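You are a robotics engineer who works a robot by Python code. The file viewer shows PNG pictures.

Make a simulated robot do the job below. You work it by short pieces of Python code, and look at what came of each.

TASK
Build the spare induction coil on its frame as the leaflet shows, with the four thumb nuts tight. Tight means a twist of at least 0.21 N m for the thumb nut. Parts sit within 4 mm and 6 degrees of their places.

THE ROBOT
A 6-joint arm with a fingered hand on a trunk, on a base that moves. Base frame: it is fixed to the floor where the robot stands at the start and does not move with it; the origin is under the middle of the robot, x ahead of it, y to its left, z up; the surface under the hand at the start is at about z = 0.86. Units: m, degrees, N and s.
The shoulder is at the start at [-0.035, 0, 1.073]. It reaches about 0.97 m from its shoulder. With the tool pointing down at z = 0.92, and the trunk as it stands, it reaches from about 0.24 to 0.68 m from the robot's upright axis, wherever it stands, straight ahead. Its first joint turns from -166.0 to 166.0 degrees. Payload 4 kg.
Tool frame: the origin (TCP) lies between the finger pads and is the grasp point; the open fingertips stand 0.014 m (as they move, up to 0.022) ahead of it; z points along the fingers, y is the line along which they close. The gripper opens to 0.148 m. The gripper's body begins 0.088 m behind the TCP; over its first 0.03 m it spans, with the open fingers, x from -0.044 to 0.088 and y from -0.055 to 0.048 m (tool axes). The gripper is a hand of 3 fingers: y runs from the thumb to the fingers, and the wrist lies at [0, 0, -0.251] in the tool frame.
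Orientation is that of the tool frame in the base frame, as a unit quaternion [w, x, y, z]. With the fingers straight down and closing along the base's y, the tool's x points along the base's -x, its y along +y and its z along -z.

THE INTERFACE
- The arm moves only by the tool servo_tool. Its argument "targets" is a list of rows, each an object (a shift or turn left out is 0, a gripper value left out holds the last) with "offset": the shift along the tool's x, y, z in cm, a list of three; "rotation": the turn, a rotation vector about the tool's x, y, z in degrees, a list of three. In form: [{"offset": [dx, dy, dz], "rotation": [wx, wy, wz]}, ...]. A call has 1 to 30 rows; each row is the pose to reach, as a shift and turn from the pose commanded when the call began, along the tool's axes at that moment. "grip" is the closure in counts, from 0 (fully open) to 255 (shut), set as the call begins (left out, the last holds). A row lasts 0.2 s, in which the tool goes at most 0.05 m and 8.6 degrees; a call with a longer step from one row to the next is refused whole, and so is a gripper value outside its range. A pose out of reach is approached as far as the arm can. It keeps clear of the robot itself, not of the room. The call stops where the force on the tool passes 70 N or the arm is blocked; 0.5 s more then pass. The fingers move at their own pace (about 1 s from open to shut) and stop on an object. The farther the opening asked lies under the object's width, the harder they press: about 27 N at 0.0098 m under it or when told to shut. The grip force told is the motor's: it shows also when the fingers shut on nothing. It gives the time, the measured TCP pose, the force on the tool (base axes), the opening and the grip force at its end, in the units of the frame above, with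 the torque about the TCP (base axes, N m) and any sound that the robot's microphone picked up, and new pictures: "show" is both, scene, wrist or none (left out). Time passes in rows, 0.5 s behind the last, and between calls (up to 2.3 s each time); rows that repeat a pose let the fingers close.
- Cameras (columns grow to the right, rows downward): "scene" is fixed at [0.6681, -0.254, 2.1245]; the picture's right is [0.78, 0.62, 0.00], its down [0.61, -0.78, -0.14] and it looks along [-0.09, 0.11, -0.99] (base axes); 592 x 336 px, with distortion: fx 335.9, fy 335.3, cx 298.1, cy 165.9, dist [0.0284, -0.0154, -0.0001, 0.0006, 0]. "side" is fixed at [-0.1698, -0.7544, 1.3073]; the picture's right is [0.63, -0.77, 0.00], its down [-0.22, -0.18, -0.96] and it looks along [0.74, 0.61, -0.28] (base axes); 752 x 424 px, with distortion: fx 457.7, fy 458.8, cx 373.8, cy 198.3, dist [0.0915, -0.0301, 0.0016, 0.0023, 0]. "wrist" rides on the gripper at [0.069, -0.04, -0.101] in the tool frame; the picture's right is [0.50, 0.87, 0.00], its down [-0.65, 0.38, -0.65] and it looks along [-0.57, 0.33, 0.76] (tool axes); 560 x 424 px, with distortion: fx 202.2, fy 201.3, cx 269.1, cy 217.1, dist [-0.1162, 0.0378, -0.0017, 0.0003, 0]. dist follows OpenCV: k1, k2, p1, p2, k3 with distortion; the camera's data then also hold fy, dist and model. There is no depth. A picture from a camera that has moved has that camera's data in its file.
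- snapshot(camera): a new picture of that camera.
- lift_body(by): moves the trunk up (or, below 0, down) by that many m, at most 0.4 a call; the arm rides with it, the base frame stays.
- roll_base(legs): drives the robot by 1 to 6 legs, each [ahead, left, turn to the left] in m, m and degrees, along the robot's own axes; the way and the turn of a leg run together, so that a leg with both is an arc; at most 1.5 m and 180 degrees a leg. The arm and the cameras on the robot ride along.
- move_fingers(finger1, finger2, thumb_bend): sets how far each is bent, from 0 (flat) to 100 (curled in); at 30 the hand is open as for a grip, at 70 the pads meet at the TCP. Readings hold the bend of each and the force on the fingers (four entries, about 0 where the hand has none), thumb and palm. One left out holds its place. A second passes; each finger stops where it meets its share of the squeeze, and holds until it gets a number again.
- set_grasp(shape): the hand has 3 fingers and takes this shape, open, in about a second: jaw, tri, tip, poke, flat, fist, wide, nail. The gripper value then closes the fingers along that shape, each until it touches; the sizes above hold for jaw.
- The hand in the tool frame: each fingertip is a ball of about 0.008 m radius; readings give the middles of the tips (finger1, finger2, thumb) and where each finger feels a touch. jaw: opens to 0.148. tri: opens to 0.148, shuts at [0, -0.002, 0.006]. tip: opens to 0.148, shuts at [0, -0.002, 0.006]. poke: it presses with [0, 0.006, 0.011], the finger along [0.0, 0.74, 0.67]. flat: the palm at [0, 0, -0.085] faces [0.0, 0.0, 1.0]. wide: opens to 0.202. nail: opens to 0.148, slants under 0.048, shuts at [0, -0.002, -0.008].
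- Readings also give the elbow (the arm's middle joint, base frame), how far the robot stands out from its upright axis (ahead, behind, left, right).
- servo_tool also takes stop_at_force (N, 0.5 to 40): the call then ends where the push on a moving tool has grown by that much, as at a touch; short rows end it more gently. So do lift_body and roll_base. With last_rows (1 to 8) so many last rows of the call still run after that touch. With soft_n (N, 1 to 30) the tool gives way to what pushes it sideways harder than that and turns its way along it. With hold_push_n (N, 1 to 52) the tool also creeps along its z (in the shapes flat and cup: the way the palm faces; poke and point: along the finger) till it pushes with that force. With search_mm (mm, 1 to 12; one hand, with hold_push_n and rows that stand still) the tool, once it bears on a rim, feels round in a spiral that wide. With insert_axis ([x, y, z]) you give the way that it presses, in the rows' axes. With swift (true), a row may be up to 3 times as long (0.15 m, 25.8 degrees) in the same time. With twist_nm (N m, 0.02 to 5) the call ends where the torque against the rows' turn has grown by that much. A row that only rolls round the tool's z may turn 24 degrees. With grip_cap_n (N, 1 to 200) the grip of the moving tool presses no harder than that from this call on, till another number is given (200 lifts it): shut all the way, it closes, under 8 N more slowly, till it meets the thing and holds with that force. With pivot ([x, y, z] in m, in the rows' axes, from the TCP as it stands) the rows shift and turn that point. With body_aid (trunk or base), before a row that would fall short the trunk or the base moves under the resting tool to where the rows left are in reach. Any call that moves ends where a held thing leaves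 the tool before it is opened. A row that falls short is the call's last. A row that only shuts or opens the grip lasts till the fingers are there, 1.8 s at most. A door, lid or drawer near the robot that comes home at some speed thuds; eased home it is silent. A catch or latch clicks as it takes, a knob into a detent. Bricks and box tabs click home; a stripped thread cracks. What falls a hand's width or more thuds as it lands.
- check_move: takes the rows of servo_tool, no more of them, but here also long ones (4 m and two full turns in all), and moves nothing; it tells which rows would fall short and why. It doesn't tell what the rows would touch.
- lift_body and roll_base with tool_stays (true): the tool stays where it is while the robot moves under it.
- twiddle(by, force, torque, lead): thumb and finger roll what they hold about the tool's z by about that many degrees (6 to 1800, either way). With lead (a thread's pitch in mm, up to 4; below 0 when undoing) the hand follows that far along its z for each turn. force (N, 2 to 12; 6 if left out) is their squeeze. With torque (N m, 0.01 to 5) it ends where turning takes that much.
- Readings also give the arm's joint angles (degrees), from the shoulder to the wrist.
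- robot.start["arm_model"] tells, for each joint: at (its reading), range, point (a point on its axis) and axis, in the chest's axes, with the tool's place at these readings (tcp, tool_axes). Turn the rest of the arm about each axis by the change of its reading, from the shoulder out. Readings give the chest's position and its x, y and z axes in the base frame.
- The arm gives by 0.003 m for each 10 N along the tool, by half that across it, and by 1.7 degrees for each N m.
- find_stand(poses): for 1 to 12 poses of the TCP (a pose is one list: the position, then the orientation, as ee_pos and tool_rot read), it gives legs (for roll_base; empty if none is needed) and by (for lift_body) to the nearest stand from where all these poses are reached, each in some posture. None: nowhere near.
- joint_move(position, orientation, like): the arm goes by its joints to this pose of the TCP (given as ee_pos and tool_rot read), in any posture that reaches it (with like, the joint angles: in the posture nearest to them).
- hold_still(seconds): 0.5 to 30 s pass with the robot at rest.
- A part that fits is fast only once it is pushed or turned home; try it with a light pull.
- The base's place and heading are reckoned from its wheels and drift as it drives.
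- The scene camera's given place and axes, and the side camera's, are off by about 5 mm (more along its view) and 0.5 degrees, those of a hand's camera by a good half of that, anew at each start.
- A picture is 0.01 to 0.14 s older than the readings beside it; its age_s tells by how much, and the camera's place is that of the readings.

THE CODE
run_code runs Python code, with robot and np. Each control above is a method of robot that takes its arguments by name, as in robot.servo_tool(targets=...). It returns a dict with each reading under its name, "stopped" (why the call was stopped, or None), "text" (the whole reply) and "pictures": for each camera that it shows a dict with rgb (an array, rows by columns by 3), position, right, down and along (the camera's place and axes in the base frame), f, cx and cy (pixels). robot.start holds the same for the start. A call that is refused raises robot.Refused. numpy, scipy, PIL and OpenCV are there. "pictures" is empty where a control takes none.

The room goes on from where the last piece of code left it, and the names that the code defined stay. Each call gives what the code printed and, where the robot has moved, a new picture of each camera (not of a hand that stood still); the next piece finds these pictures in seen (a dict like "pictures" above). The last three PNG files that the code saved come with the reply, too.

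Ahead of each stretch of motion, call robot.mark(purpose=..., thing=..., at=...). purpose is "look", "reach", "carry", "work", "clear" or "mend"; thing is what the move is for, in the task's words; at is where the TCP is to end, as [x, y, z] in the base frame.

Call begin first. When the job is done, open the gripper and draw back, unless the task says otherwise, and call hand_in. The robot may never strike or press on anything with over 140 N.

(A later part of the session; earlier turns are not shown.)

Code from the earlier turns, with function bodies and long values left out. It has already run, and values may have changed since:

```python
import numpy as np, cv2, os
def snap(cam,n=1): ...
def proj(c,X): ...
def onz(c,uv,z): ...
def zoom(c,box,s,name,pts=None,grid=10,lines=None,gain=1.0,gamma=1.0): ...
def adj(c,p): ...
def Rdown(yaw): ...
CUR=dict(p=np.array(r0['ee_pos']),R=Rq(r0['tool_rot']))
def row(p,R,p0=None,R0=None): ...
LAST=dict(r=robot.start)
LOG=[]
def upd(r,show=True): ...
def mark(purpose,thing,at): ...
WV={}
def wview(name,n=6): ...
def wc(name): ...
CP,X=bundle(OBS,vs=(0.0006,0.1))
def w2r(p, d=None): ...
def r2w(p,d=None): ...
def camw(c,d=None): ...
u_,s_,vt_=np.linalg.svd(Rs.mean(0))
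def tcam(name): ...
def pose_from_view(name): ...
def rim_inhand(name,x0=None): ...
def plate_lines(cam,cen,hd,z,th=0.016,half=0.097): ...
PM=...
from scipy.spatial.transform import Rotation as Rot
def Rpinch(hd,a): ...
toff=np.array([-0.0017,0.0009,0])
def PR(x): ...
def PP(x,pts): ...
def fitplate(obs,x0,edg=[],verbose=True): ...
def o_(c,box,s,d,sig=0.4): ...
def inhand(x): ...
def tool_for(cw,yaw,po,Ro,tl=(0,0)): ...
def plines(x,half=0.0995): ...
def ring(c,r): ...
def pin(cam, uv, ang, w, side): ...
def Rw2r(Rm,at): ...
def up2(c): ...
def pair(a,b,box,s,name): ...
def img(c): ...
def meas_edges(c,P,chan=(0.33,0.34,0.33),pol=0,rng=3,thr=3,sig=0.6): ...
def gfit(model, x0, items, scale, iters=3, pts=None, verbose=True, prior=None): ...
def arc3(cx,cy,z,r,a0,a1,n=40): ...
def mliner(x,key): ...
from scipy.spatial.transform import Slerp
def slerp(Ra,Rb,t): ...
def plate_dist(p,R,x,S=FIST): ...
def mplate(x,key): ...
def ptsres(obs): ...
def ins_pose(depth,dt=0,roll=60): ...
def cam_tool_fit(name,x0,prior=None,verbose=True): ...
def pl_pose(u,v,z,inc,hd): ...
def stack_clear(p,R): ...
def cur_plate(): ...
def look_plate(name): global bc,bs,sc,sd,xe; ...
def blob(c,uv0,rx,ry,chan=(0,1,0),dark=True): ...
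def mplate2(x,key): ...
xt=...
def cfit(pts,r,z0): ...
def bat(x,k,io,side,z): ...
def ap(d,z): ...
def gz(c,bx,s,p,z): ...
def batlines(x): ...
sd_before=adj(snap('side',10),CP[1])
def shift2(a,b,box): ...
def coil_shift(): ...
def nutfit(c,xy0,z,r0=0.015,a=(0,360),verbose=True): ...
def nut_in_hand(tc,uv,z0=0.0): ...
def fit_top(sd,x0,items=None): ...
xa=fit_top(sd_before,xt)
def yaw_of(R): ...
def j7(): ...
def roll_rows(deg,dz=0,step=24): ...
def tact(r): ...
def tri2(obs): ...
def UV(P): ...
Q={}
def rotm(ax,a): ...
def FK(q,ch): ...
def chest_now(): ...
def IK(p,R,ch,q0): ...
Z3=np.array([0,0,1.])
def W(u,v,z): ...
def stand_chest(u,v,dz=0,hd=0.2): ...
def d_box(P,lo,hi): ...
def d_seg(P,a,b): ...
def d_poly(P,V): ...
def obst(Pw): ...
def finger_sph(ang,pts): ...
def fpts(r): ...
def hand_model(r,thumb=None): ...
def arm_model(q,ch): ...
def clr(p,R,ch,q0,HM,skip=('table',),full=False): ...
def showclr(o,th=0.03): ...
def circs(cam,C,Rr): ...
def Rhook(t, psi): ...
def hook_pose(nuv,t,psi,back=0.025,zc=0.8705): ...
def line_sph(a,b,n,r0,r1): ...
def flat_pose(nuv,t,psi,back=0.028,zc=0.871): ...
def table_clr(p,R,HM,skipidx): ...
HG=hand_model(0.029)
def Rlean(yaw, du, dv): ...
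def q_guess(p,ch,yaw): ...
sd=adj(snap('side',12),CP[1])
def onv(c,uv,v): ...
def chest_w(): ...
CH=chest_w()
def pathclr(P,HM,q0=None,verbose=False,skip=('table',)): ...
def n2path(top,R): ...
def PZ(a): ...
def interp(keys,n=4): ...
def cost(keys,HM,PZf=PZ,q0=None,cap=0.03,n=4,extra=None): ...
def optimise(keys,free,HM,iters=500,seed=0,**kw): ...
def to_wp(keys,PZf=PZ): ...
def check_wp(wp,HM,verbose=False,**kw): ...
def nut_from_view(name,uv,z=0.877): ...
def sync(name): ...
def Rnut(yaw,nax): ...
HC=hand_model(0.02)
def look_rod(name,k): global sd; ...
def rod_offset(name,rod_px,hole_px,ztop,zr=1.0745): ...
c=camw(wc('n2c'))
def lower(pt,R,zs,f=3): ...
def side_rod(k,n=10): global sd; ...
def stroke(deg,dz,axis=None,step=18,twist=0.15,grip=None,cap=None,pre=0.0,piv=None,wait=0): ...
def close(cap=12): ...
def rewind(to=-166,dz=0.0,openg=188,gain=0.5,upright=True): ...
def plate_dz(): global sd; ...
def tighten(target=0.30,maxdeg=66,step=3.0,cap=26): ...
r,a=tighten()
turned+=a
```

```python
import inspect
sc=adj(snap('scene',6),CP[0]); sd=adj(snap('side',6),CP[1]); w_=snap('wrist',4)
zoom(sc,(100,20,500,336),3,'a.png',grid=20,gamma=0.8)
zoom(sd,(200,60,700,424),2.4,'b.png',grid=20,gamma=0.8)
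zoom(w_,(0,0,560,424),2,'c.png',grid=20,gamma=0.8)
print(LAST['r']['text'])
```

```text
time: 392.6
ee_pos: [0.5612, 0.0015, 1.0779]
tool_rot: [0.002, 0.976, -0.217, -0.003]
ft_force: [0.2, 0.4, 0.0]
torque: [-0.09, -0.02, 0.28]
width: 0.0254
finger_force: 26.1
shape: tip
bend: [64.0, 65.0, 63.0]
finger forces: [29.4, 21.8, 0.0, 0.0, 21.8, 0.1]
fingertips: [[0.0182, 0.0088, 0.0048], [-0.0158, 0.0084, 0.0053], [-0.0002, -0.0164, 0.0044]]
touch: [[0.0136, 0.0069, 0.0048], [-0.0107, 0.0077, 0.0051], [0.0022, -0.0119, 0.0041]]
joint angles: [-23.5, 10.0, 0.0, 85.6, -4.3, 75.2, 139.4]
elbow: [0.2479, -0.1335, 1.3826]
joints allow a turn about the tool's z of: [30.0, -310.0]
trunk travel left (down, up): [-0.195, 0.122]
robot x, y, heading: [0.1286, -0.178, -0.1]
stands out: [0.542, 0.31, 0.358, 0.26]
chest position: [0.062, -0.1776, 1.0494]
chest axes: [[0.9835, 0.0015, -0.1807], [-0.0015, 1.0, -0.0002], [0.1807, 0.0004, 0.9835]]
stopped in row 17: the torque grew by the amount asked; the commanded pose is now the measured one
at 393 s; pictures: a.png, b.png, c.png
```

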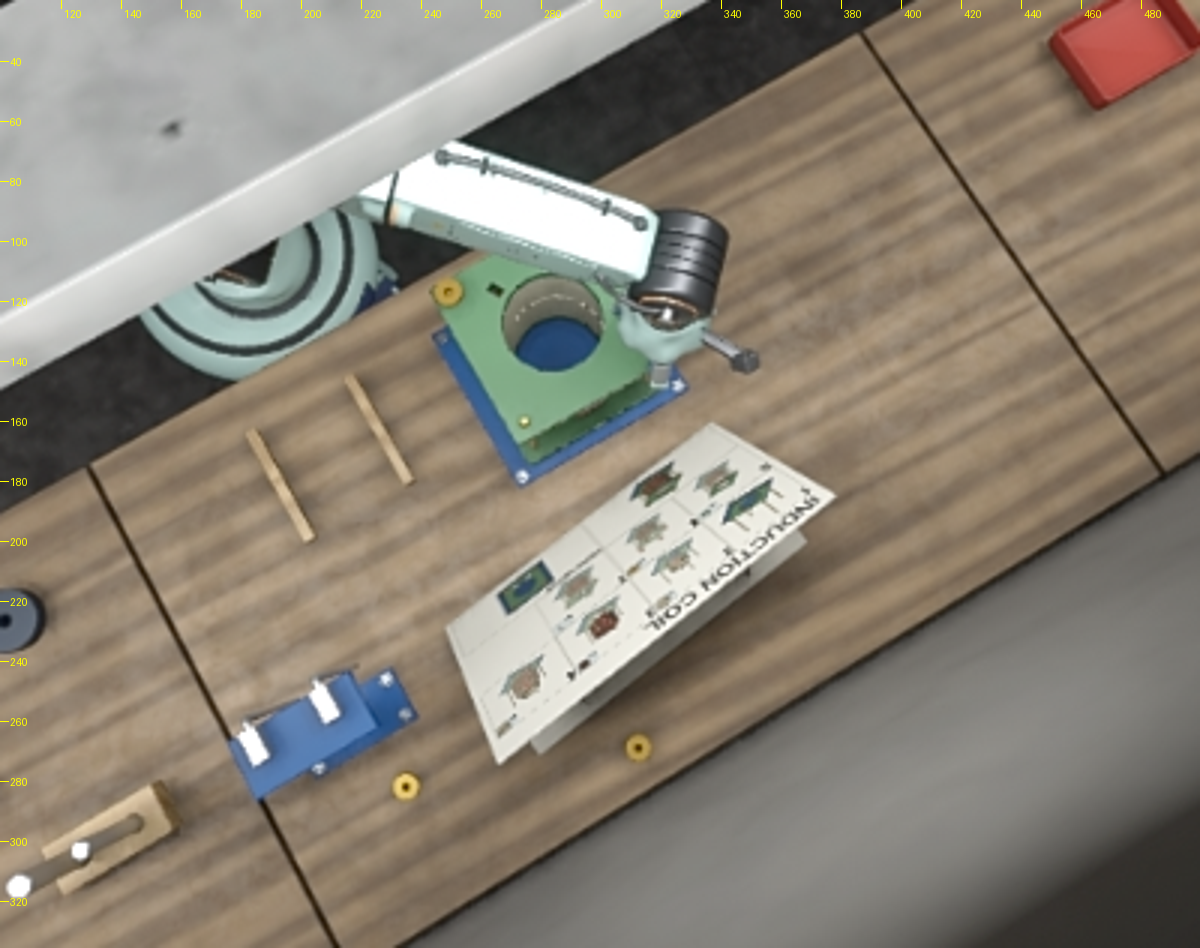

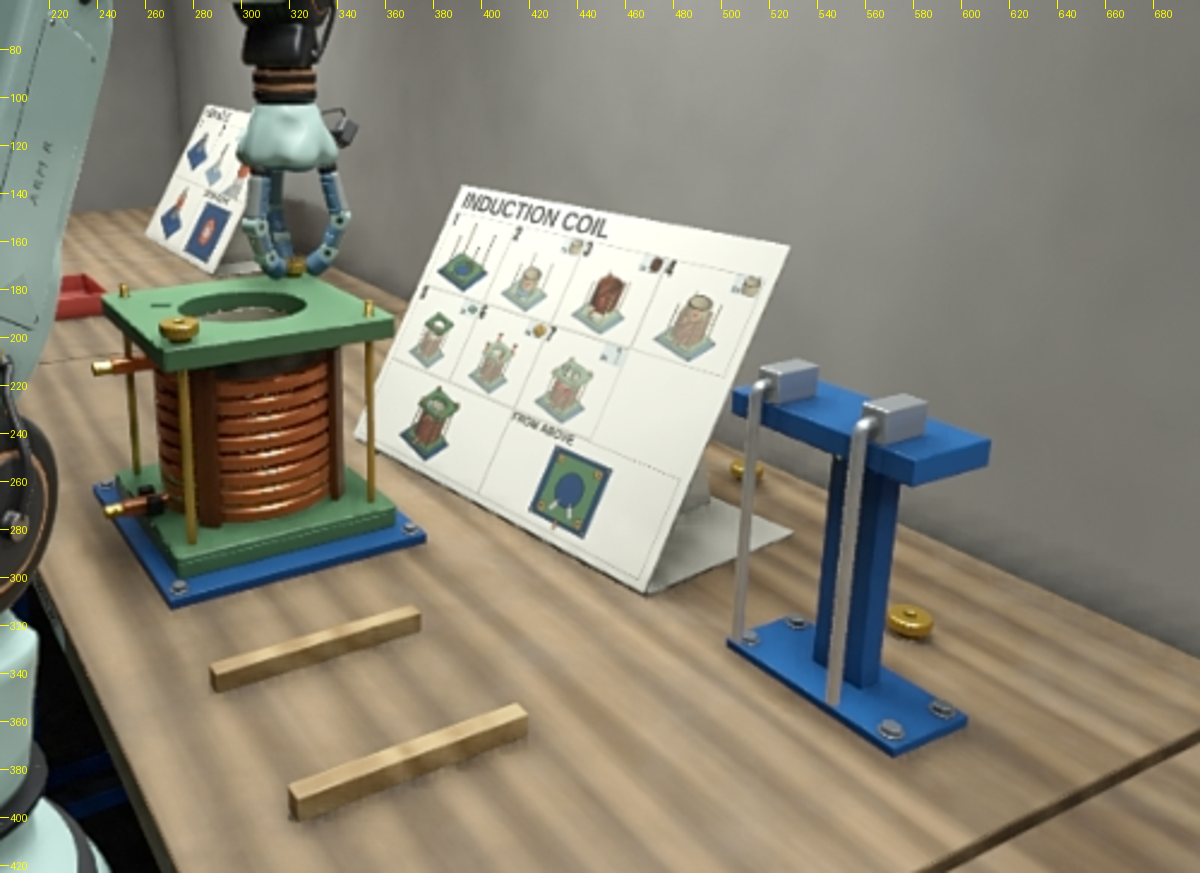

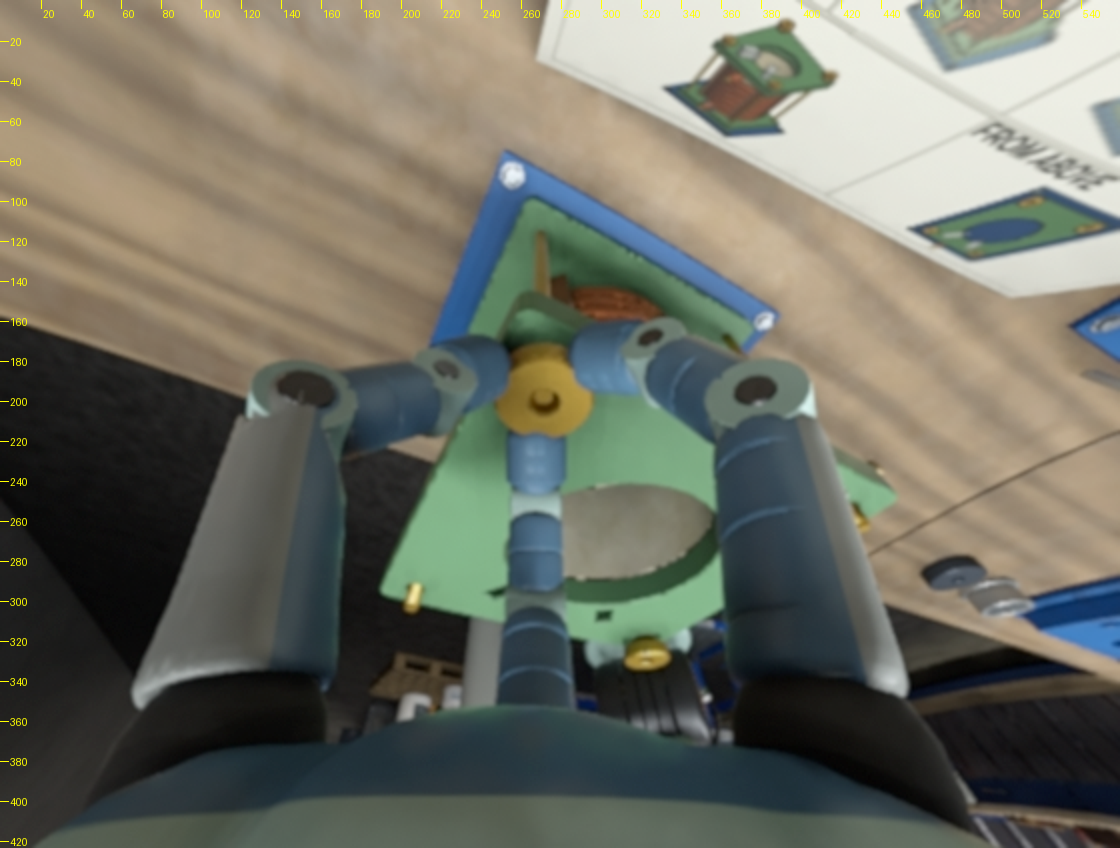

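```python
def path(wps,step=0.045,rstep=7.5,blend=0.06,ease=True,p0=None,R0=None):
    P=[CUR['p'] if p0 is None else p0]+[np.asarray(w[0],float) for w in wps]
    Rs=[CUR['R'] if R0 is None else R0]+[w[1] for w in wps]
    n=len(P)-1; Ls=[np.linalg.norm(P[i+1]-P[i]) for i in range(n)]
    sl=Slerp(np.arange(n+1),Rot.from_matrix(Rs))
    lin=lambda t:np.array([np.interp(t,np.arange(n+1),[p[k] for p in P]) for k in range(3)]).T
    ts=np.linspace(0,n,400*n+1); Qp=lin(ts)
    bl=np.broadcast_to(blend,(n,)) if np.ndim(blend)==0 else np.r_[blend,[blend[-1]]*n]
    for i in range(1,n):
        if Ls[i-1]<1e-4 or Ls[i]<1e-4: continue
        a=min(bl[i-1]/Ls[i-1],0.5); b=min(bl[i-1]/Ls[i],0.5)
        m=(ts>=i-a)&(ts<=i+b); s=np.where(ts[m]<i,0.5*(ts[m]-(i-a))/a,0.5+0.5*(ts[m]-i)/b)[:,None]
        Qp[m]=(1-s)**2*lin(i-a)+2*s*(1-s)*P[i]+s**2*lin(i+b)
    RR=sl(ts); dr=np.degrees((RR[:-1].inv()*RR[1:]).magnitude())
    seg=np.minimum((ts[:-1]+1e-9).astype(int),n-1)
    st=np.broadcast_to(step,(n,))[seg]; rs=np.broadcast_to(rstep,(n,))[seg]
    c=np.r_[0,np.cumsum(np.maximum(np.maximum(np.linalg.norm(np.diff(Qp,axis=0),axis=1)/st,dr/rs),1e-9))]
    tot=c[-1]
    if ease and tot>1.5:
        N=int(np.ceil(tot+1.2)); w=np.ones(N); w[0]=0.55; w[-1]=0.35
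        if N>3: w[-2]=0.8
        while tot/w.sum()>1.0: w=np.insert(w,1,1.0)
    else: w=np.ones(max(1,int(np.ceil(tot-1e-6))))
    tt=np.interp(np.cumsum(w)/w.sum()*tot,c,ts)
    return [(np.array([np.interp(t,ts,Qp[:,k]) for k in range(3)]),sl(min(t,n)).as_matrix()) for t in tt]
def steps(P):
    pp,Rp=CUR['p'],CUR['R']
    for p,R in P:
        rv=np.degrees(Rot.from_matrix(Rp.T@R).as_rotvec()); print(np.round(UV(r2w(p.copy())),3),'d %.3f'%np.linalg.norm(p-pp),'roll %.1f tilt %.1f'%(rv[2],np.linalg.norm(rv[:2]))); pp,Rp=p,R
u0=UV(r2w(CUR['p'].copy())); print(u0,UV(Q['n3']))
ka=np.array([[u0[0],u0[1],1.079,0,0,-115],
 [u0[0],u0[1],1.108,0,0,-115],
 [0.545,0.14,1.14,0,0,-50],
 [0.61,-0.03,1.14,0,0,60],
 [0.64,-0.085,1.14,0,0,72],
 [0.7173,-0.2068,1.125,-3,4,92],
 [0.80,-0.275,1.07,-12,3,104],
 [0.803,-0.29,0.96,-2,0,104],
 [0.7955,-0.2995,0.90,0,0,104]])
wp=to_wp(ka[1:]); kw=dict(step=[0.012,0.04,0.045,0.045,0.045,0.045,0.04,0.03],rstep=[7.5,21,21,8,8,8,8,8],blend=[0.012,0.06,0.06,0.06,0.06,0.06,0.04])
check_wp(wp[0:],HG,**kw)
P=path(wp,**kw); steps(P)
w,qs=pathclr([(r2w(p.copy()),R) for p,R in P[5:]],HG,verbose=True)
```

```text
[0.5214 0.2022 1.0779] [ 0.7955 -0.2995  0.876 ]
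rows 25 worst {'h_leaf': 0.035, 'h_rack': 0.01, 'h_asm': -0.009, 'h_probe0': 0.027} j4 min 51.0 j6 84.0
[0.521 0.202 1.084] d 0.006 roll 0.0 tilt 0.1
[0.521 0.202 1.096] d 0.012 roll 0.0 tilt 0.2
[0.522 0.199 1.107] d 0.012 roll -0.9 tilt 0.2
[0.529 0.182 1.118] d 0.022 roll -20.2 tilt 0.0
[0.536 0.162 1.128] d 0.023 roll -20.2 tilt 0.0
[0.546 0.138 1.135] d 0.026 roll -20.2 tilt 0.0
[0.556 0.112 1.139] d 0.028 roll -20.2 tilt 0.0
[0.567 0.083 1.14 ] d 0.031 roll -20.2 tilt 0.0
[0.579 0.052 1.14 ] d 0.033 roll -20.2 tilt 0.0
[0.591 0.021 1.14 ] d 0.033 roll -20.2 tilt 0.0
[ 0.602 -0.007  1.14 ] d 0.030 roll -20.2 tilt 0.0
[ 0.615 -0.038  1.14 ] d 0.033 roll -14.9 tilt 0.0
[ 0.635 -0.075  1.14 ] d 0.043 roll -7.2 tilt 0.0
[ 0.657 -0.112  1.136] d 0.043 roll -6.7 tilt 1.1
[ 0.68  -0.148  1.132] d 0.043 roll -6.2 tilt 1.6
[ 0.704 -0.184  1.126] d 0.043 roll -6.0 tilt 1.5
[ 0.731 -0.215  1.114] d 0.043 roll -5.4 tilt 2.1
[ 0.76  -0.242  1.096] d 0.043 roll -4.2 tilt 3.3
[ 0.786 -0.264  1.07 ] d 0.043 roll -4.6 tilt 3.6
[ 0.799 -0.278  1.036] d 0.039 roll -1.0 tilt 2.4
[ 0.802 -0.285  0.998] d 0.038 roll 0.0 tilt 3.7
[ 0.802 -0.29   0.961] d 0.038 roll 0.0 tilt 3.7
[ 0.8   -0.294  0.932] d 0.029 roll -0.0 tilt 0.9
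[ 0.797 -0.298  0.91 ] d 0.023 roll -0.0 tilt 0.8
[ 0.796 -0.3    0.9  ] d 0.010 roll -0.0 tilt 0.3
[0.5456 0.1385 1.1351] [-16.   5.   0.  82.  -3.  82.  69.] {}
[0.5555 0.1125 1.1388] [-12.   4.   0.  83.  -2.  83.  46.] {}
[0.5667 0.0832 1.14  ] [-7.  3.  0. 84. -1. 82. 21.] {}
[0.5787 0.052  1.14  ] [-3.  3.  0. 85. -1. 82. -4.] {}
[0.5906 0.0209 1.14  ] [  2.   3.   0.  85.   0.  82. -29.] {}
[ 0.6018 -0.0074  1.14  ] [  6.   3.   0.  84.   1.  82. -54.] {}
[ 0.615  -0.0375  1.14  ] [ 11.   4.   0.  83.   2.  83. -73.] {}
[ 0.6351 -0.0753  1.1395] [ 17.   6.   0.  80.   3.  84. -86.] {}
[ 0.6573 -0.112   1.1365] [ 21.   9.   0.  77.   3.  84. -97.] {}
[ 0.6802 -0.1484  1.1322] [  25.   13.    0.   73.    2.   84. -107.] {}
[ 0.7043 -0.1838  1.126 ] [  28.   17.    0.   68.    2.   83. -116.] {}
[ 0.7312 -0.2154  1.114 ] [  31.   21.    0.   64.    2.   81. -124.] {}
[ 0.7602 -0.2421  1.0965] [  34.   24.    0.   62.    4.   77. -131.] {'h_rack': 0.025}
[ 0.7859 -0.2644  1.0703] [  36.   27.    0.   62.    6.   71. -139.] {'h_rack': 0.016, 'h_probe0': 0.027}
[ 0.7993 -0.2784  1.0362] [  37.   33.    0.   57.    7.   72. -141.] {'h_rack': 0.01}
[ 0.802  -0.2848  0.9985] [  37.   38.    0.   54.    7.   74. -141.] {'h_rack': 0.012}
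[ 0.8017 -0.2901  0.9609] [  37.   43.    0.   51.    7.   76. -142.] {'h_rack': 0.026}
[ 0.7996 -0.2944  0.9325] [  37.   44.    0.   53.    7.   74. -142.] {'h_rack': 0.023}
[ 0.7967 -0.2979  0.9099] [  37.   46.    0.   54.    7.   72. -142.] {'h_rack': 0.023}
[ 0.7955 -0.2995  0.9   ] [  37.   46.    0.   55.    7.   71. -143.] {'h_rack': 0.026}
at 393 s; pictures: none, as the robot has not moved
```

```python
kb=ka[4:].copy(); kb[2]=[0.812,-0.262,1.075,-13,3,104]; kb[3]=[0.822,-0.28,0.97,-3,0,104]
kb2,b=optimise(kb,{1:[0,1,2],2:[0,1,2,3],3:[0,1,2,3]},HG,iters=300,q0=[17,6,0,80,3,84,-86]); print(b); print(np.round(kb2,4))
ka[4:]=kb2
wp=to_wp(ka[1:]); check_wp(wp,HG,**kw)
P=path(wp,**kw); w,qs=pathclr([(r2w(p.copy()),R) for p,R in P[12:]],HG,q0=[17,6,0,80,3,84,-86],verbose=True)
print(robot.check_move(targets=[row(p,R) for p,R in P])['text'])
```

```text
0.31636104586313196
[[  0.64    -0.085    1.14     0.       0.      72.    ]
 [  0.7137  -0.2084   1.1201  -3.       4.      92.    ]
 [  0.81    -0.2621   1.0752 -11.5203   3.     104.    ]
 [  0.8335  -0.2884   0.9684  -4.9125   0.     104.    ]
 [  0.7955  -0.2995   0.9      0.       0.     104.    ]]
rows 25 worst {'h_leaf': 0.029, 'h_rack': 0.026, 'h_asm': -0.008} j4 min 45.0 j6 84.0
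[ 0.6409 -0.0858  1.1384] [ 18.   7.   0.  79.   3.  84. -89.] {}
[ 0.663  -0.1236  1.1337] [  22.   10.    0.   76.    3.   83. -100.] {}
[ 0.6855 -0.1612  1.1277] [  26.   14.    0.   72.    2.   83. -110.] {}
[ 0.7116 -0.1957  1.119 ] [  29.   18.    0.   68.    2.   82. -119.] {}
[ 0.7433 -0.2235  1.106 ] [  32.   22.    0.   63.    3.   80. -127.] {}
[ 0.778  -0.2444  1.0886] [  34.   27.    0.   59.    4.   76. -133.] {'h_leaf': 0.029, 'h_rack': 0.027}
[ 0.8057 -0.2619  1.0609] [  35.   32.    0.   56.    6.   73. -139.] {'h_rack': 0.027}
[ 0.8206 -0.274   1.0268] [  36.   38.    0.   49.    7.   76. -140.] {'h_rack': 0.028}
[ 0.8275 -0.2831  0.9893] [  36.   44.    0.   45.    7.   77. -140.] {}
[ 0.8236 -0.2901  0.9558] [  37.   46.    0.   45.    7.   76. -141.] {}
[ 0.8118 -0.2947  0.9293] [  37.   46.    0.   50.    7.   74. -142.] {}
[ 0.8005 -0.2981  0.9089] [  37.   46.    0.   53.    7.   72. -142.] {'h_rack': 0.026}
[ 0.7955 -0.2995  0.9   ] [  37.   46.    0.   55.    7.   71. -143.] {'h_rack': 0.026}
would fall short: row 13, 14, 15, 16, 17, 18, 19, 20, 21, 22, 23, 24, 25 (row 13: joint 6 at its end (1 is at the shoulder); short by 0.011 m and 99.0 degrees; another posture of the arm reaches the last pose; with body_aid the robot looks for a place from which the rows are in reach)
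fingertips at the last pose, as now bent (base frame): [[0.607, -0.561, 0.894], [0.641, -0.553, 0.894], [0.631, -0.582, 0.895]]
at 393 s; pictures: scene, wrist, side
```

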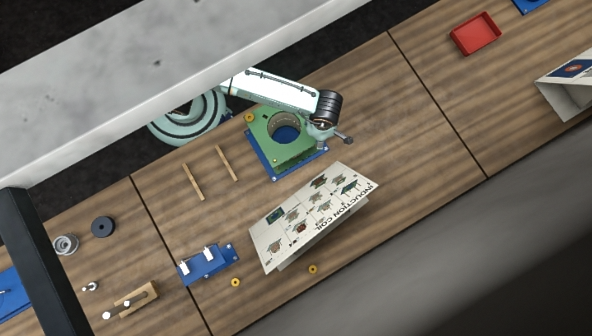

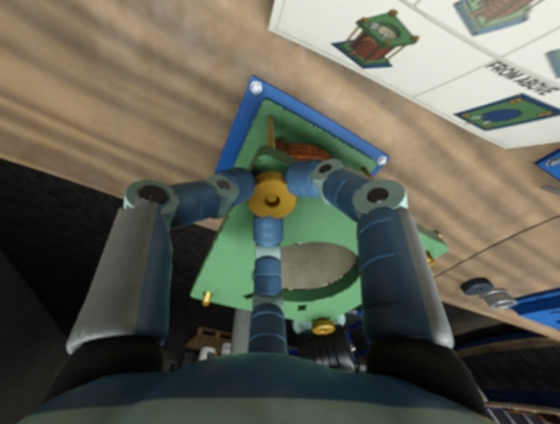

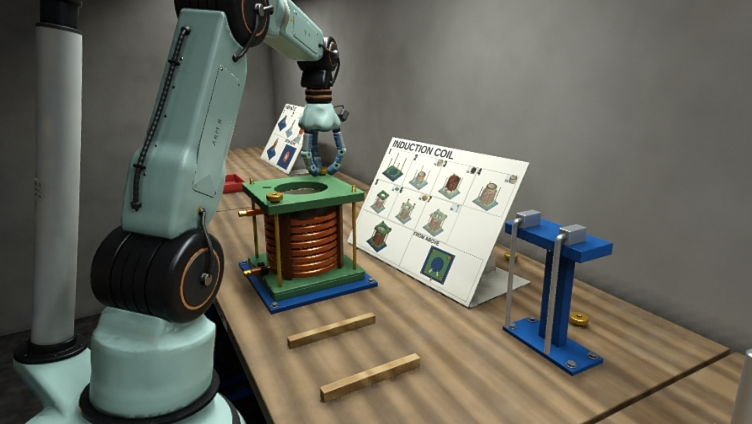

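```python
def unwrap_rows(rows):
    prev=np.zeros(3)
    for r_ in rows:
        v=np.array(r_['rotation'],float); a=np.linalg.norm(v)
        if a>1e-6:
            c_=[v*(a+360*k)/a for k in (-2,-1,0,1)]; v=min(c_,key=lambda x:np.linalg.norm(x-prev))
        r_['rotation']=v.tolist(); prev=v
    return rows
def go(wps,step=0.045,rstep=7.5,blend=0.06,ease=True,hold=0,check=False,force=False,pre=0,**kw):
    ps=path(wps,step,rstep,blend,ease); ps=[(CUR['p'],CUR['R'])]*pre+ps+[ps[-1]]*hold
    rows=unwrap_rows([row(p,R) for p,R in ps])
    assert len(rows)<=30,len(rows)
    t=robot.check_move(targets=rows)['text']
    if check: print(len(rows),t); return ps
    if not t.startswith('every') and not force: raise RuntimeError(t)
    return upd(robot.servo_tool(targets=rows,**kw))
n3w=Q['n3'].copy(); n3w[:2]+=[-0.0005,-0.001]
wp=to_wp(ka[1:]); wp[0]=(CUR['p']+[0,0,0.03],CUR['R']); wp[-1]=(w2r(np.array([n3w[0],n3w[1],0.902])),wp[-1][1])
go(wp,check=True,pre=1,**kw);
```

```text
26 every row is in reach
fingertips at the last pose, as now bent (base frame): [[0.607, -0.562, 0.896], [0.64, -0.555, 0.896], [0.631, -0.584, 0.897]]
at 393 s; pictures: scene, wrist, side
```

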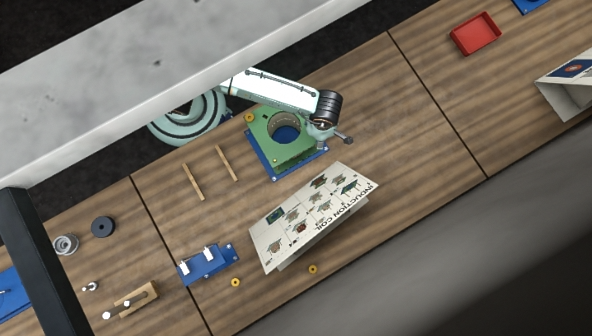

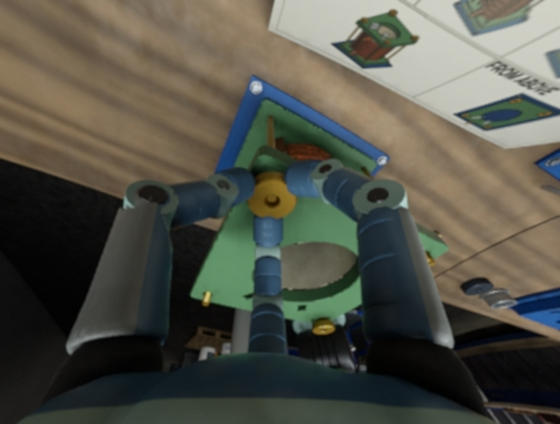

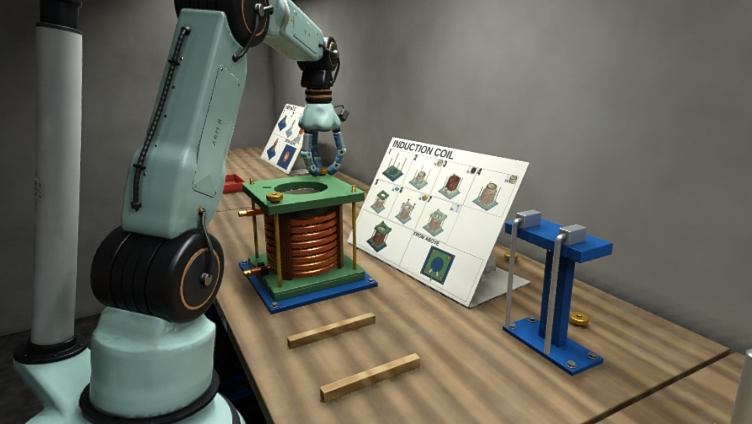

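```python
mark('reach','third thumb nut',wp[-1][0])
r=go(wp,pre=1,grip=182,**kw)
wview('n3h',8); sync('n3h')
c=camw(wc('n3h')); u_=proj(c,Q['n3'][None])[0]; print(u_)
zoom(c,(190,100,350,260),6,'c.png',grid=10,gamma=0.8,pts=[u_])
```

```text
Traceback (most recent call last):
  File "code163", line 2, in <module>
    r=go(wp,pre=1,grip=182,**kw)
  File "code162", line 16, in go
    return upd(robot.servo_tool(targets=rows,**kw))
               ~~~~~~~~~~~~~~~~^^^^^^^^^^^^^^^^^^^
Refused: row 5 steps farther than a row can; nothing moved
at 393 s; pictures: scene, wrist, side
```

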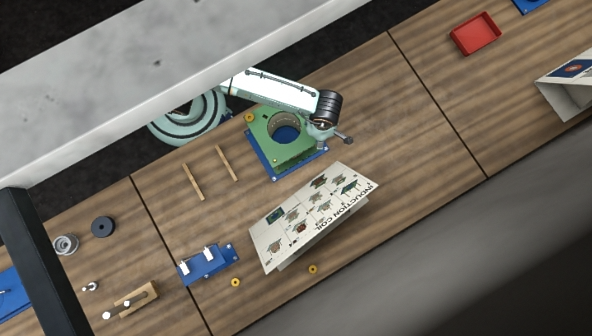

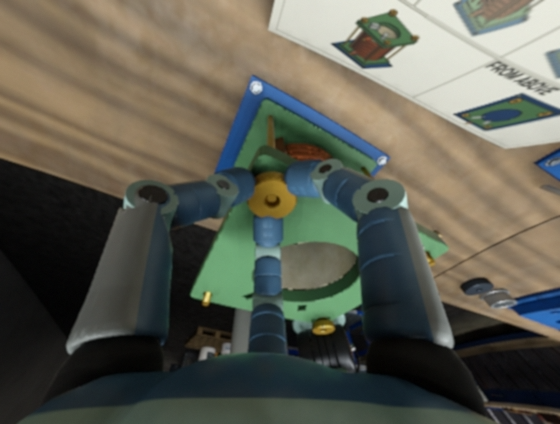

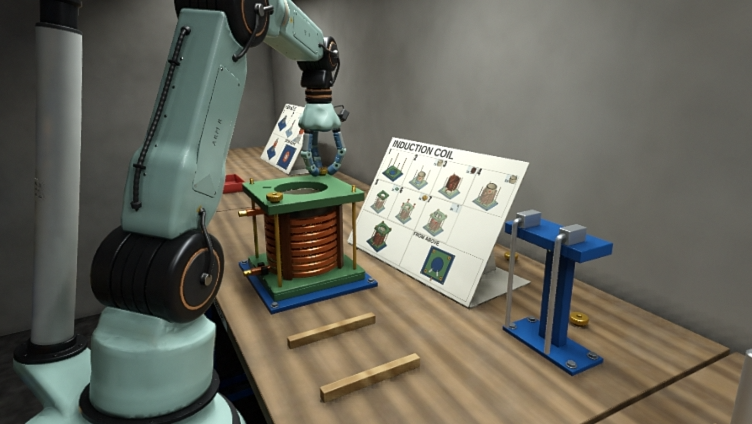

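```python
ka[:,5]=[-115,-100,-76,-25,-8,33,72,96,100]
wp=to_wp(ka[1:]); wp[-1]=(w2r(np.array([n3w[0],n3w[1],0.902])),wp[-1][1]); wp[0]=(CUR['p']+[0,0,0.03],wp[0][1])
kw=dict(step=[0.016,0.04,0.045,0.045,0.045,0.045,0.04,0.04],rstep=8.5,blend=[0.012,0.06,0.06,0.06,0.06,0.06,0.04])
check_wp(wp,HG,**kw); P=path(wp,**kw); print(len(P))
w,qs=pathclr([(r2w(p.copy()),R) for p,R in P[3:]],HG,verbose=True)
```

```text
rows 29 worst {'h_rack': 0.02, 'h_asm': -0.006} j4 min 44.0 j6 84.0
29
[0.5351 0.1662 1.1263] [-19.   7.   0.  82.  -3.  82. 106.] {}
[0.5449 0.1405 1.1346] [-16.   5.   0.  82.  -3.  82.  94.] {}
[0.5541 0.1163 1.1385] [-12.   4.   0.  83.  -2.  83.  82.] {}
[0.5638 0.091  1.1399] [-9.  3.  0. 84. -2. 83. 70.] {}
[0.5743 0.0634 1.14  ] [-4.  3.  0. 84. -1. 82. 58.] {}
[0.5848 0.0358 1.14  ] [-0.  3.  0. 85. -0. 82. 45.] {}
[0.5952 0.0089 1.14  ] [ 4.  3.  0. 85.  1. 82. 33.] {}
[ 0.6049 -0.0148  1.14  ] [ 8.  3.  0. 84.  1. 82. 21.] {}
[ 0.6188 -0.0455  1.14  ] [12.  4.  0. 83.  2. 83.  8.] {}
[ 0.635  -0.0754  1.1393] [17.  6.  0. 80.  3. 83. -5.] {}
[ 0.6504 -0.1021  1.1366] [ 20.   8.   0.  78.   3.  84. -16.] {}
[ 0.6634 -0.1242  1.1336] [ 22.  10.   0.  76.   2.  84. -27.] {}
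[ 0.678  -0.1486  1.1297] [ 25.  12.   0.  74.   2.  83. -38.] {}
[ 0.6932 -0.1728  1.1254] [ 27.  15.   0.  71.   2.  83. -48.] {}
[ 0.7104 -0.1943  1.1194] [ 29.  18.   0.  68.   2.  82. -58.] {}
[ 0.728  -0.2116  1.1125] [ 31.  20.   0.  65.   2.  81. -68.] {}
[ 0.7462 -0.2256  1.1048] [ 32.  22.   0.  63.   2.  79. -77.] {}
[ 0.7658 -0.2375  1.0957] [ 33.  25.   0.  60.   3.  77. -86.] {}
[ 0.7837 -0.2479  1.0844] [ 34.  28.   0.  58.   4.  75. -96.] {}
[ 0.7985 -0.2571  1.0704] [  35.   30.    0.   58.    5.   73. -105.] {}
[ 0.8144 -0.2685  1.0448] [  35.   35.    0.   52.    7.   75. -114.] {'h_rack': 0.029}
[ 0.8241 -0.2779  1.011 ] [  36.   41.    0.   47.    7.   76. -123.] {}
[ 0.8274 -0.2861  0.9763] [  36.   45.    0.   44.    8.   77. -131.] {}
[ 0.8173 -0.2935  0.9405] [  37.   46.    0.   48.    7.   75. -135.] {'h_rack': 0.028}
[ 0.8021 -0.2985  0.9137] [  37.   46.    0.   53.    7.   72. -138.] {'h_rack': 0.02}
[ 0.7954 -0.3006  0.902 ] [  37.   46.    0.   54.    7.   71. -139.] {'h_rack': 0.02}
at 393 s; pictures: none, as the robot has not moved
```

```python
ka[-1,5]=103; ka[-2,5]=97
wp=to_wp(ka[1:]); wp[-1]=(w2r(np.array([n3w[0],n3w[1],0.902])),wp[-1][1]); wp[0]=(CUR['p']+[0,0,0.03],wp[0][1])
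print(len(path(wp,**kw)))
mark('reach','third thumb nut',wp[-1][0])
r=go(wp,pre=1,grip=182,**kw)
wview('n3h',8); sync('n3h')
c=camw(wc('n3h')); u_=proj(c,Q['n3'][None])[0]; print(u_)
zoom(c,(190,100,350,260),6,'c.png',grid=10,gamma=0.8,pts=[u_])
```

```text
29
t 399.7 p [0.6288, -0.566, 0.9007] yaw 102.29 z-axis [ 0.0018  0.0022 -1.    ] F [-0.2, 1.0, -0.1] T [0.0, -0.01, 0.03] w 0.043 gf 0.0 stop None
   q [37.6, 45.7, 0.0, 55.7, 6.9, 70.5, -141.7] bend [59.0, 59.0, 58.0] ff [0.0, 0.1, 0.1, 0.0, 0.1, 0.1]
   >> joints allow a turn about the tool's z of: [310.0, -30.0]
[263.5148 185.4537]
at 400 s; pictures: scene, wrist, side, c.png
```

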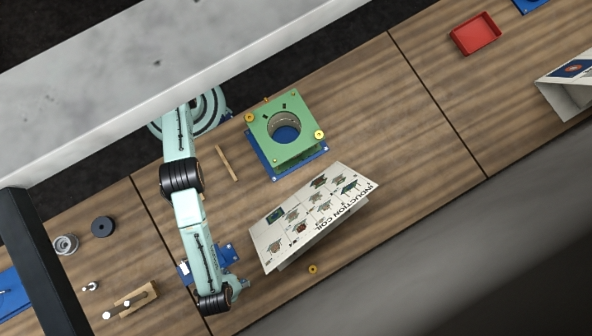

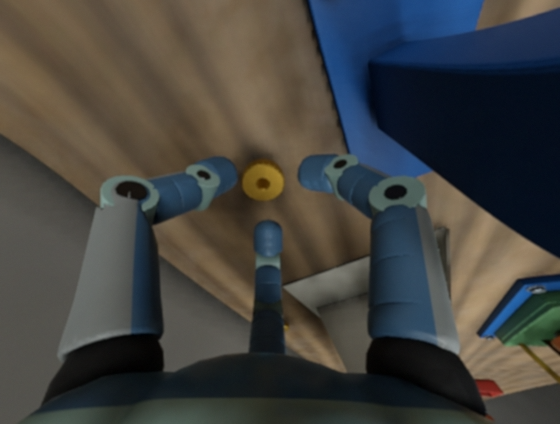

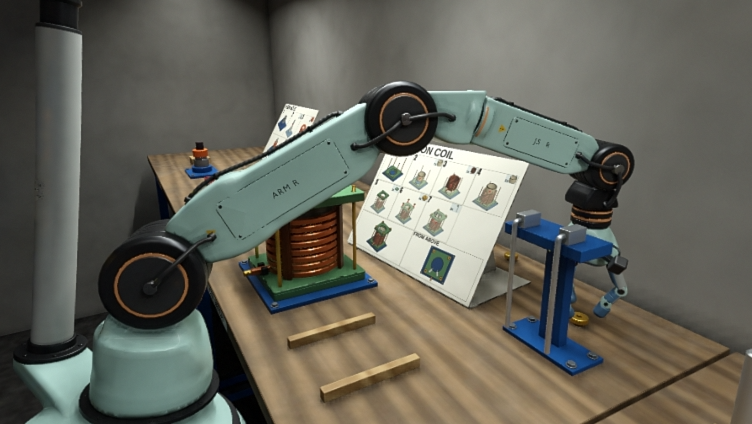

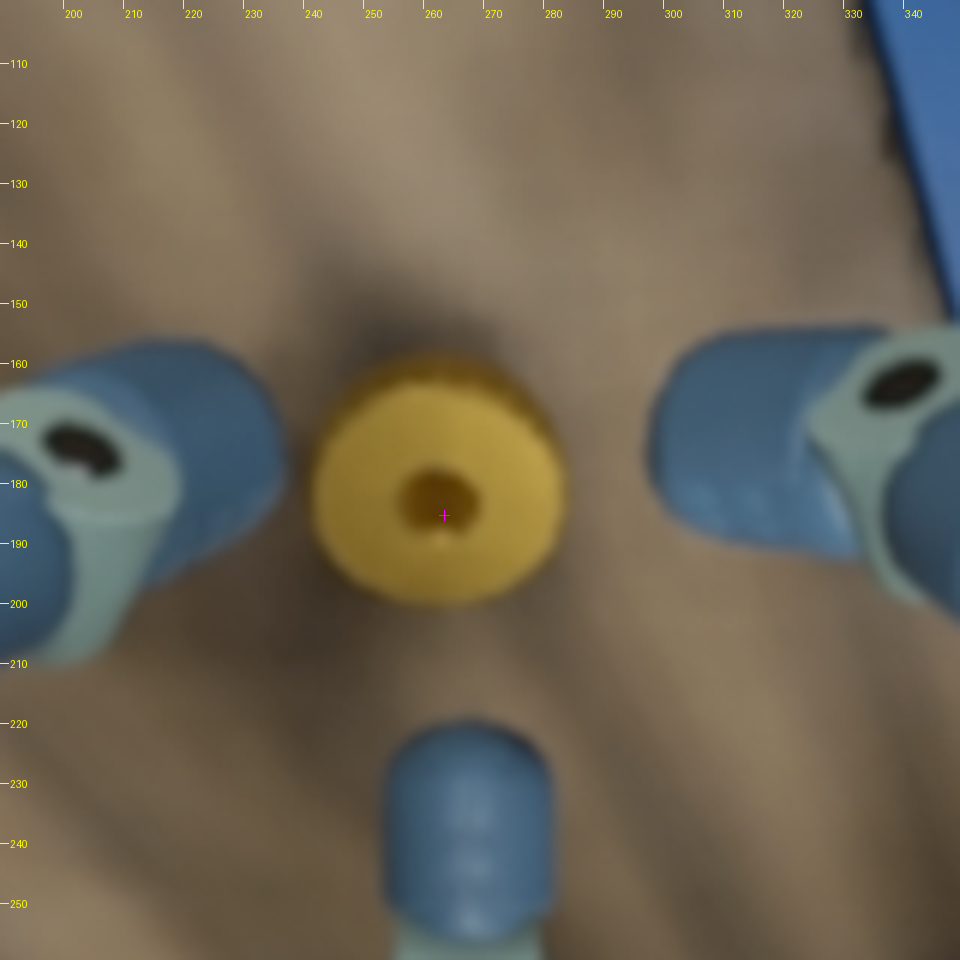

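```python
pn,rn=nut_from_view('n3h',(262.5,183.5)); print(pn,rn,UV(pn),Q['n3'])
R=Rw2r(Rdown(103),pn); pg=w2r(np.array([pn[0],pn[1],0.8722]))-R@(np.array([0,0,0.006])-toff); print(pg,CUR['p'],toff)
print([ (l['time'],l['ee_pos'],l['width']) for l in LOG if l['ee_pos'][2]<0.885][-6:])
```

```text
[ 0.6291 -0.5724  0.877 ] 0.01459712548921637 [ 0.7951 -0.302   0.877 ] [ 0.6304 -0.5702  0.876 ]
[ 0.6318 -0.5667  0.8782] [ 0.6285 -0.5656  0.9003] [-0.0017  0.0009  0.    ]
[(176.4, [0.8005, 0.3874, 0.8764], 0.0517), (177.9, [0.8006, 0.3875, 0.8763], 0.0244), (334.3, [0.6446, -0.4824, 0.8783], 0.0432), (335.6, [0.6445, -0.4825, 0.8781], 0.0273)]
at 400 s; pictures: none, as the robot has not moved
```

```python
print(showclr(clr(r2w(pg.copy()),R,CH,LAST['r']['joint angles'],HG)[2],0.04))
mark('reach','third thumb nut',pg)
r=go([(pg+[0,0,0.012],R),(pg,R)],step=0.012,blend=0.004,stop_at_force=4)
if r['stopped'] is None:
    r=close(16)
wview('n3g',6); sync('n3g')
c=camw(wc('n3g')); zoom(c,(190,120,350,280),6,'c.png',grid=10,gamma=0.8)
```

```text
{'h_rack': 0.023}
t 401.2 p [0.6307, -0.5678, 0.8801] yaw 102.86 z-axis [ 0.0018  0.0022 -1.    ] F [0.3, -0.5, -0.1] T [0.03, 0.02, 0.01] w 0.043 gf 0.0 stop None
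   q [37.3, 47.4, 0.0, 55.9, 6.9, 68.5, -142.1] bend [59.0, 59.0, 58.0] ff [0.1, 0.0, 0.0, 0.1, 0.0, 0.0]
   >> joints allow a turn about the tool's z of: [310.0, -30.0]
t 402.5 p [0.6308, -0.5678, 0.8797] yaw 102.86 z-axis [-0.0002  0.002  -1.    ] F [0.0, 0.0, 0.2] T [-0.04, 0.03, -0.02] w 0.0256 gf 11.4 stop None
   q [37.3, 47.4, 0.0, 56.0, 6.9, 68.5, -142.1] bend [65.0, 63.0, 63.0] ff [8.7, 7.9, 0.2, 0.0, 9.4, 0.0]
   >> mean force: [0.11, 0.05, 0.02]
   >> touch: [[0.0114, 0.0059, 0.0052], [-0.0153, 0.0068, 0.0052], [-0.0002, -0.0141, 0.0052]]
   >> joints allow a turn about the tool's z of: [310.0, -30.0]
   tact (array([-0.0022,  0.0007]), np.float64(0.01993768610415326))
at 402 s; pictures: scene, wrist, side, c.png
```

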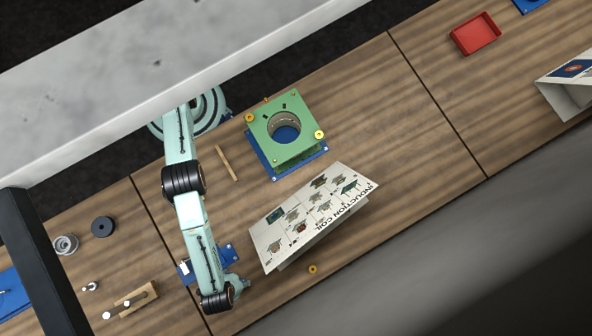

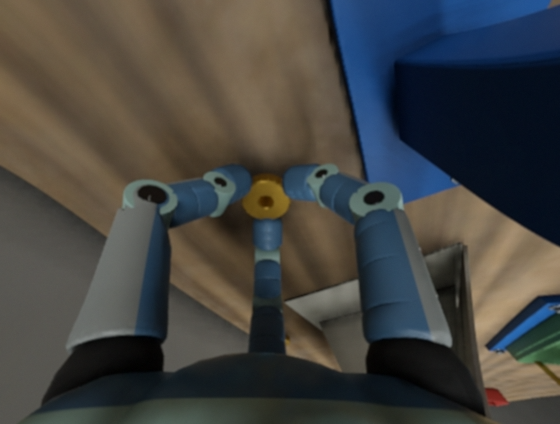

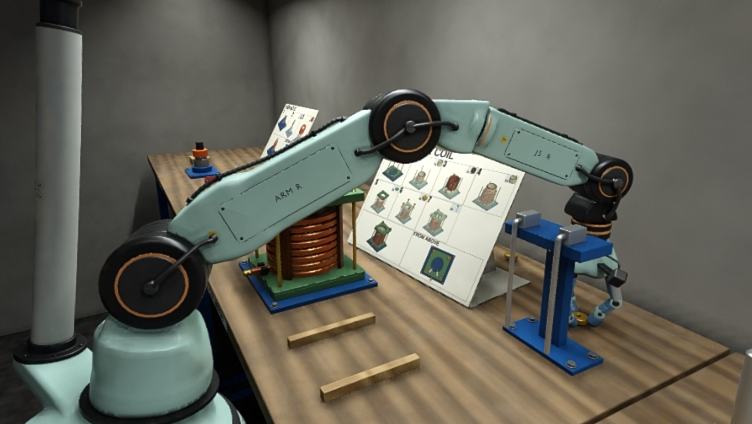

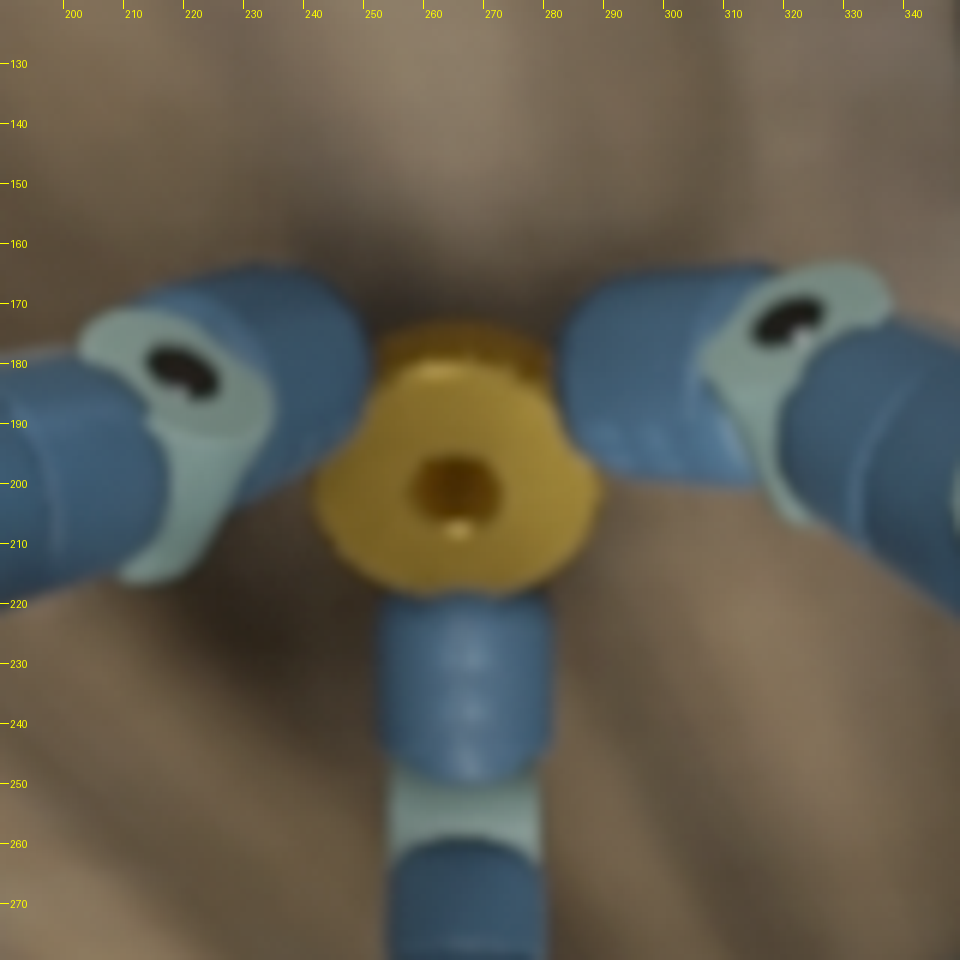

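```python
print(LAST['r']['fingertips'],CUR['p'])
print([k for k in WV.keys()][-14:])
for nm in [k for k in WV.keys() if k.startswith('n2') or k.startswith('n3g')]:
    print(nm,WV[nm]['ee'],pose_from_view(nm)[0])
tc=tcam('n3g')
for z in (0.0,0.001,0.002,0.003,0.004):
    print(z,np.round(np.array(onz(tc,np.array((265.5,201.5)),z)).reshape(-1),4), np.round(np.linalg.norm(np.array(onz(tc,np.array((241.5,201.5)),z))-np.array(onz(tc,np.array((289.7,200.5)),z))),4))
r=robot.snapshot(camera='side'); print({k:r[k] for k in r if k not in('pictures','text')})
```

```text
[[0.0152, 0.0104, 0.005], [-0.0193, 0.0109, 0.0059], [-0.0004, -0.0192, 0.0065]] [ 0.6301 -0.5676  0.88  ]
['n1b', 'n1c', 'n1d', 'n1e', 'n1f', 'n1g', 's2a', 'n2pre', 'n2a', 'n2c', 'n2e', 'n2f', 'n3h', 'n3g']
n2pre [ 0.6884 -0.5352  0.9035] [ 0.6879 -0.5353  0.9035]
n2a [ 0.6462 -0.4819  0.9007] [ 0.6464 -0.481   0.9003]
n2c [0.5584 0.0038 1.1273] [0.5552 0.0054 1.1272]
n2e [ 0.5619 -0.001   1.0835] [0.5597 0.0008 1.0828]
n2f [ 0.5615 -0.0031  1.0805] [ 0.5595 -0.0008  1.0805]
n3g [ 0.6308 -0.5678  0.8797] [ 0.6301 -0.5676  0.88  ]
0.0 [ 0.0012 -0.0013  0.    ] 0.0292
0.001 [ 0.0006 -0.0009  0.001 ] 0.0294
0.002 [-0.0001 -0.0006  0.002 ] 0.0297
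0.003 [-0.0007 -0.0002  0.003 ] 0.03
0.004 [-0.0014  0.0001  0.004 ] 0.0303
{'stopped': None, 'taken': ''}
at 402 s; pictures: none, as the robot has not moved
```

```python
nax=CUR['R'].T@Z3
uB=UV(X['Bt']); print(uB,nax)
u0=UV(r2w(CUR['p'].copy()))
kc=np.array([[u0[0],u0[1],0.88,0,0,103],[u0[0]+0.003,u0[1],0.905,0,0,103],[0.8335,-0.2884,0.9684,-4.9,0,104],[0.81,-0.2621,1.0752,-11.5,3,106],[0.7137,-0.2084,1.124,-3,4,115],[0.60,-0.04,1.145,0,0,145],[0.40,0.16,1.14,0,0,192],[uB[0],uB[1],1.128,0,0,202]])
wp=to_wp(kc[1:]); RB=Rnut(202,nax); pB=w2r(X['Bt']+[0,0,0.038])-RB@np.array([0,0,0.016]); wp[-1]=(pB,RB); print(pB)
kw=dict(step=[0.015,0.04,0.045,0.045,0.045,0.045,0.03],rstep=8,blend=[0.012,0.04,0.06,0.06,0.06,0.04])
check_wp(wp,HC,**kw); P=go(wp,check=True,**kw)
w,qs=pathclr([(r2w(p.copy()),R) for p,R in P],HC,verbose=True)
```

```text
[0.354  0.2035 1.0738] [-0.0007  0.0036 -1.    ]
[0.406  0.0643 1.1278]
rows 23 worst {'h_leaf': 0.034, 'h_rack': 0.026, 'h_asm': 0.035} j4 min 44.0 j6 83.0
23 every row is in reach
fingertips at the last pose, as now bent (base frame): [[0.4, 0.046, 1.119], [0.386, 0.078, 1.119], [0.421, 0.071, 1.118]]
[ 0.7957 -0.3017  0.8881] [  37.   47.    0.   55.    7.   70. -142.] {}
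[ 0.7983 -0.3013  0.9026] [  37.   47.    0.   53.    7.   72. -142.] {'h_rack': 0.026}
[ 0.8142 -0.2956  0.9342] [  37.   47.    0.   48.    7.   75. -141.] {}
[ 0.827  -0.2876  0.9704] [  36.   46.    0.   44.    8.   77. -141.] {}
[ 0.8237 -0.2774  1.0131] [  36.   40.    0.   47.    7.   76. -141.] {}
[ 0.8103 -0.2653  1.0534] [  35.   33.    0.   53.    6.   74. -141.] {}
[ 0.7845 -0.2483  1.0849] [  34.   28.    0.   58.    5.   76. -142.] {}
[ 0.7506 -0.2285  1.1052] [  32.   23.    0.   62.    3.   79. -144.] {}
[ 0.7175 -0.2028  1.1194] [  30.   19.    0.   66.    2.   83. -144.] {}
[ 0.6886 -0.1705  1.1284] [  27.   14.    0.   72.    2.   82. -148.] {}
[ 0.6636 -0.1342  1.1332] [  23.    9.    0.   77.    2.   82. -151.] {}
[ 0.6389 -0.0977  1.1378] [  19.    6.    0.   81.    2.   82. -153.] {}
[ 0.6135 -0.0616  1.1418] [  14.    3.    0.   85.    2.   82. -155.] {}
[ 0.5854 -0.0273  1.1438] [   9.   -0.    0.   88.    2.   82. -157.] {}
[0.5551 0.0049 1.1439] [   3.   -3.    0.   92.    0.   81. -158.] {}
[0.5237 0.0363 1.1431] [  -4.   -6.    0.   95.   -1.   80. -159.] {}
[0.4924 0.0676 1.1423] [ -11.   -8.    0.   98.   -2.   80. -159.] {}
[0.461  0.099  1.1415] [ -19.   -9.    0.   99.   -3.   80. -158.] {}
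[0.4297 0.1303 1.1407] [ -27.   -9.    0.  100.   -5.   80. -158.] {}
[0.3993 0.1603 1.1384] [ -34.   -8.    0.  100.   -6.   79. -157.] {}
[0.3782 0.1806 1.1342] [ -39.   -7.    0.  100.   -7.   79. -157.] {}
[0.3614 0.1966 1.1298] [ -42.   -6.    0.  100.   -7.   78. -157.] {}
[0.354  0.2035 1.1278] [ -44.   -6.    0.  100.   -7.   78. -157.] {}
at 402 s; pictures: scene, wrist, side
```

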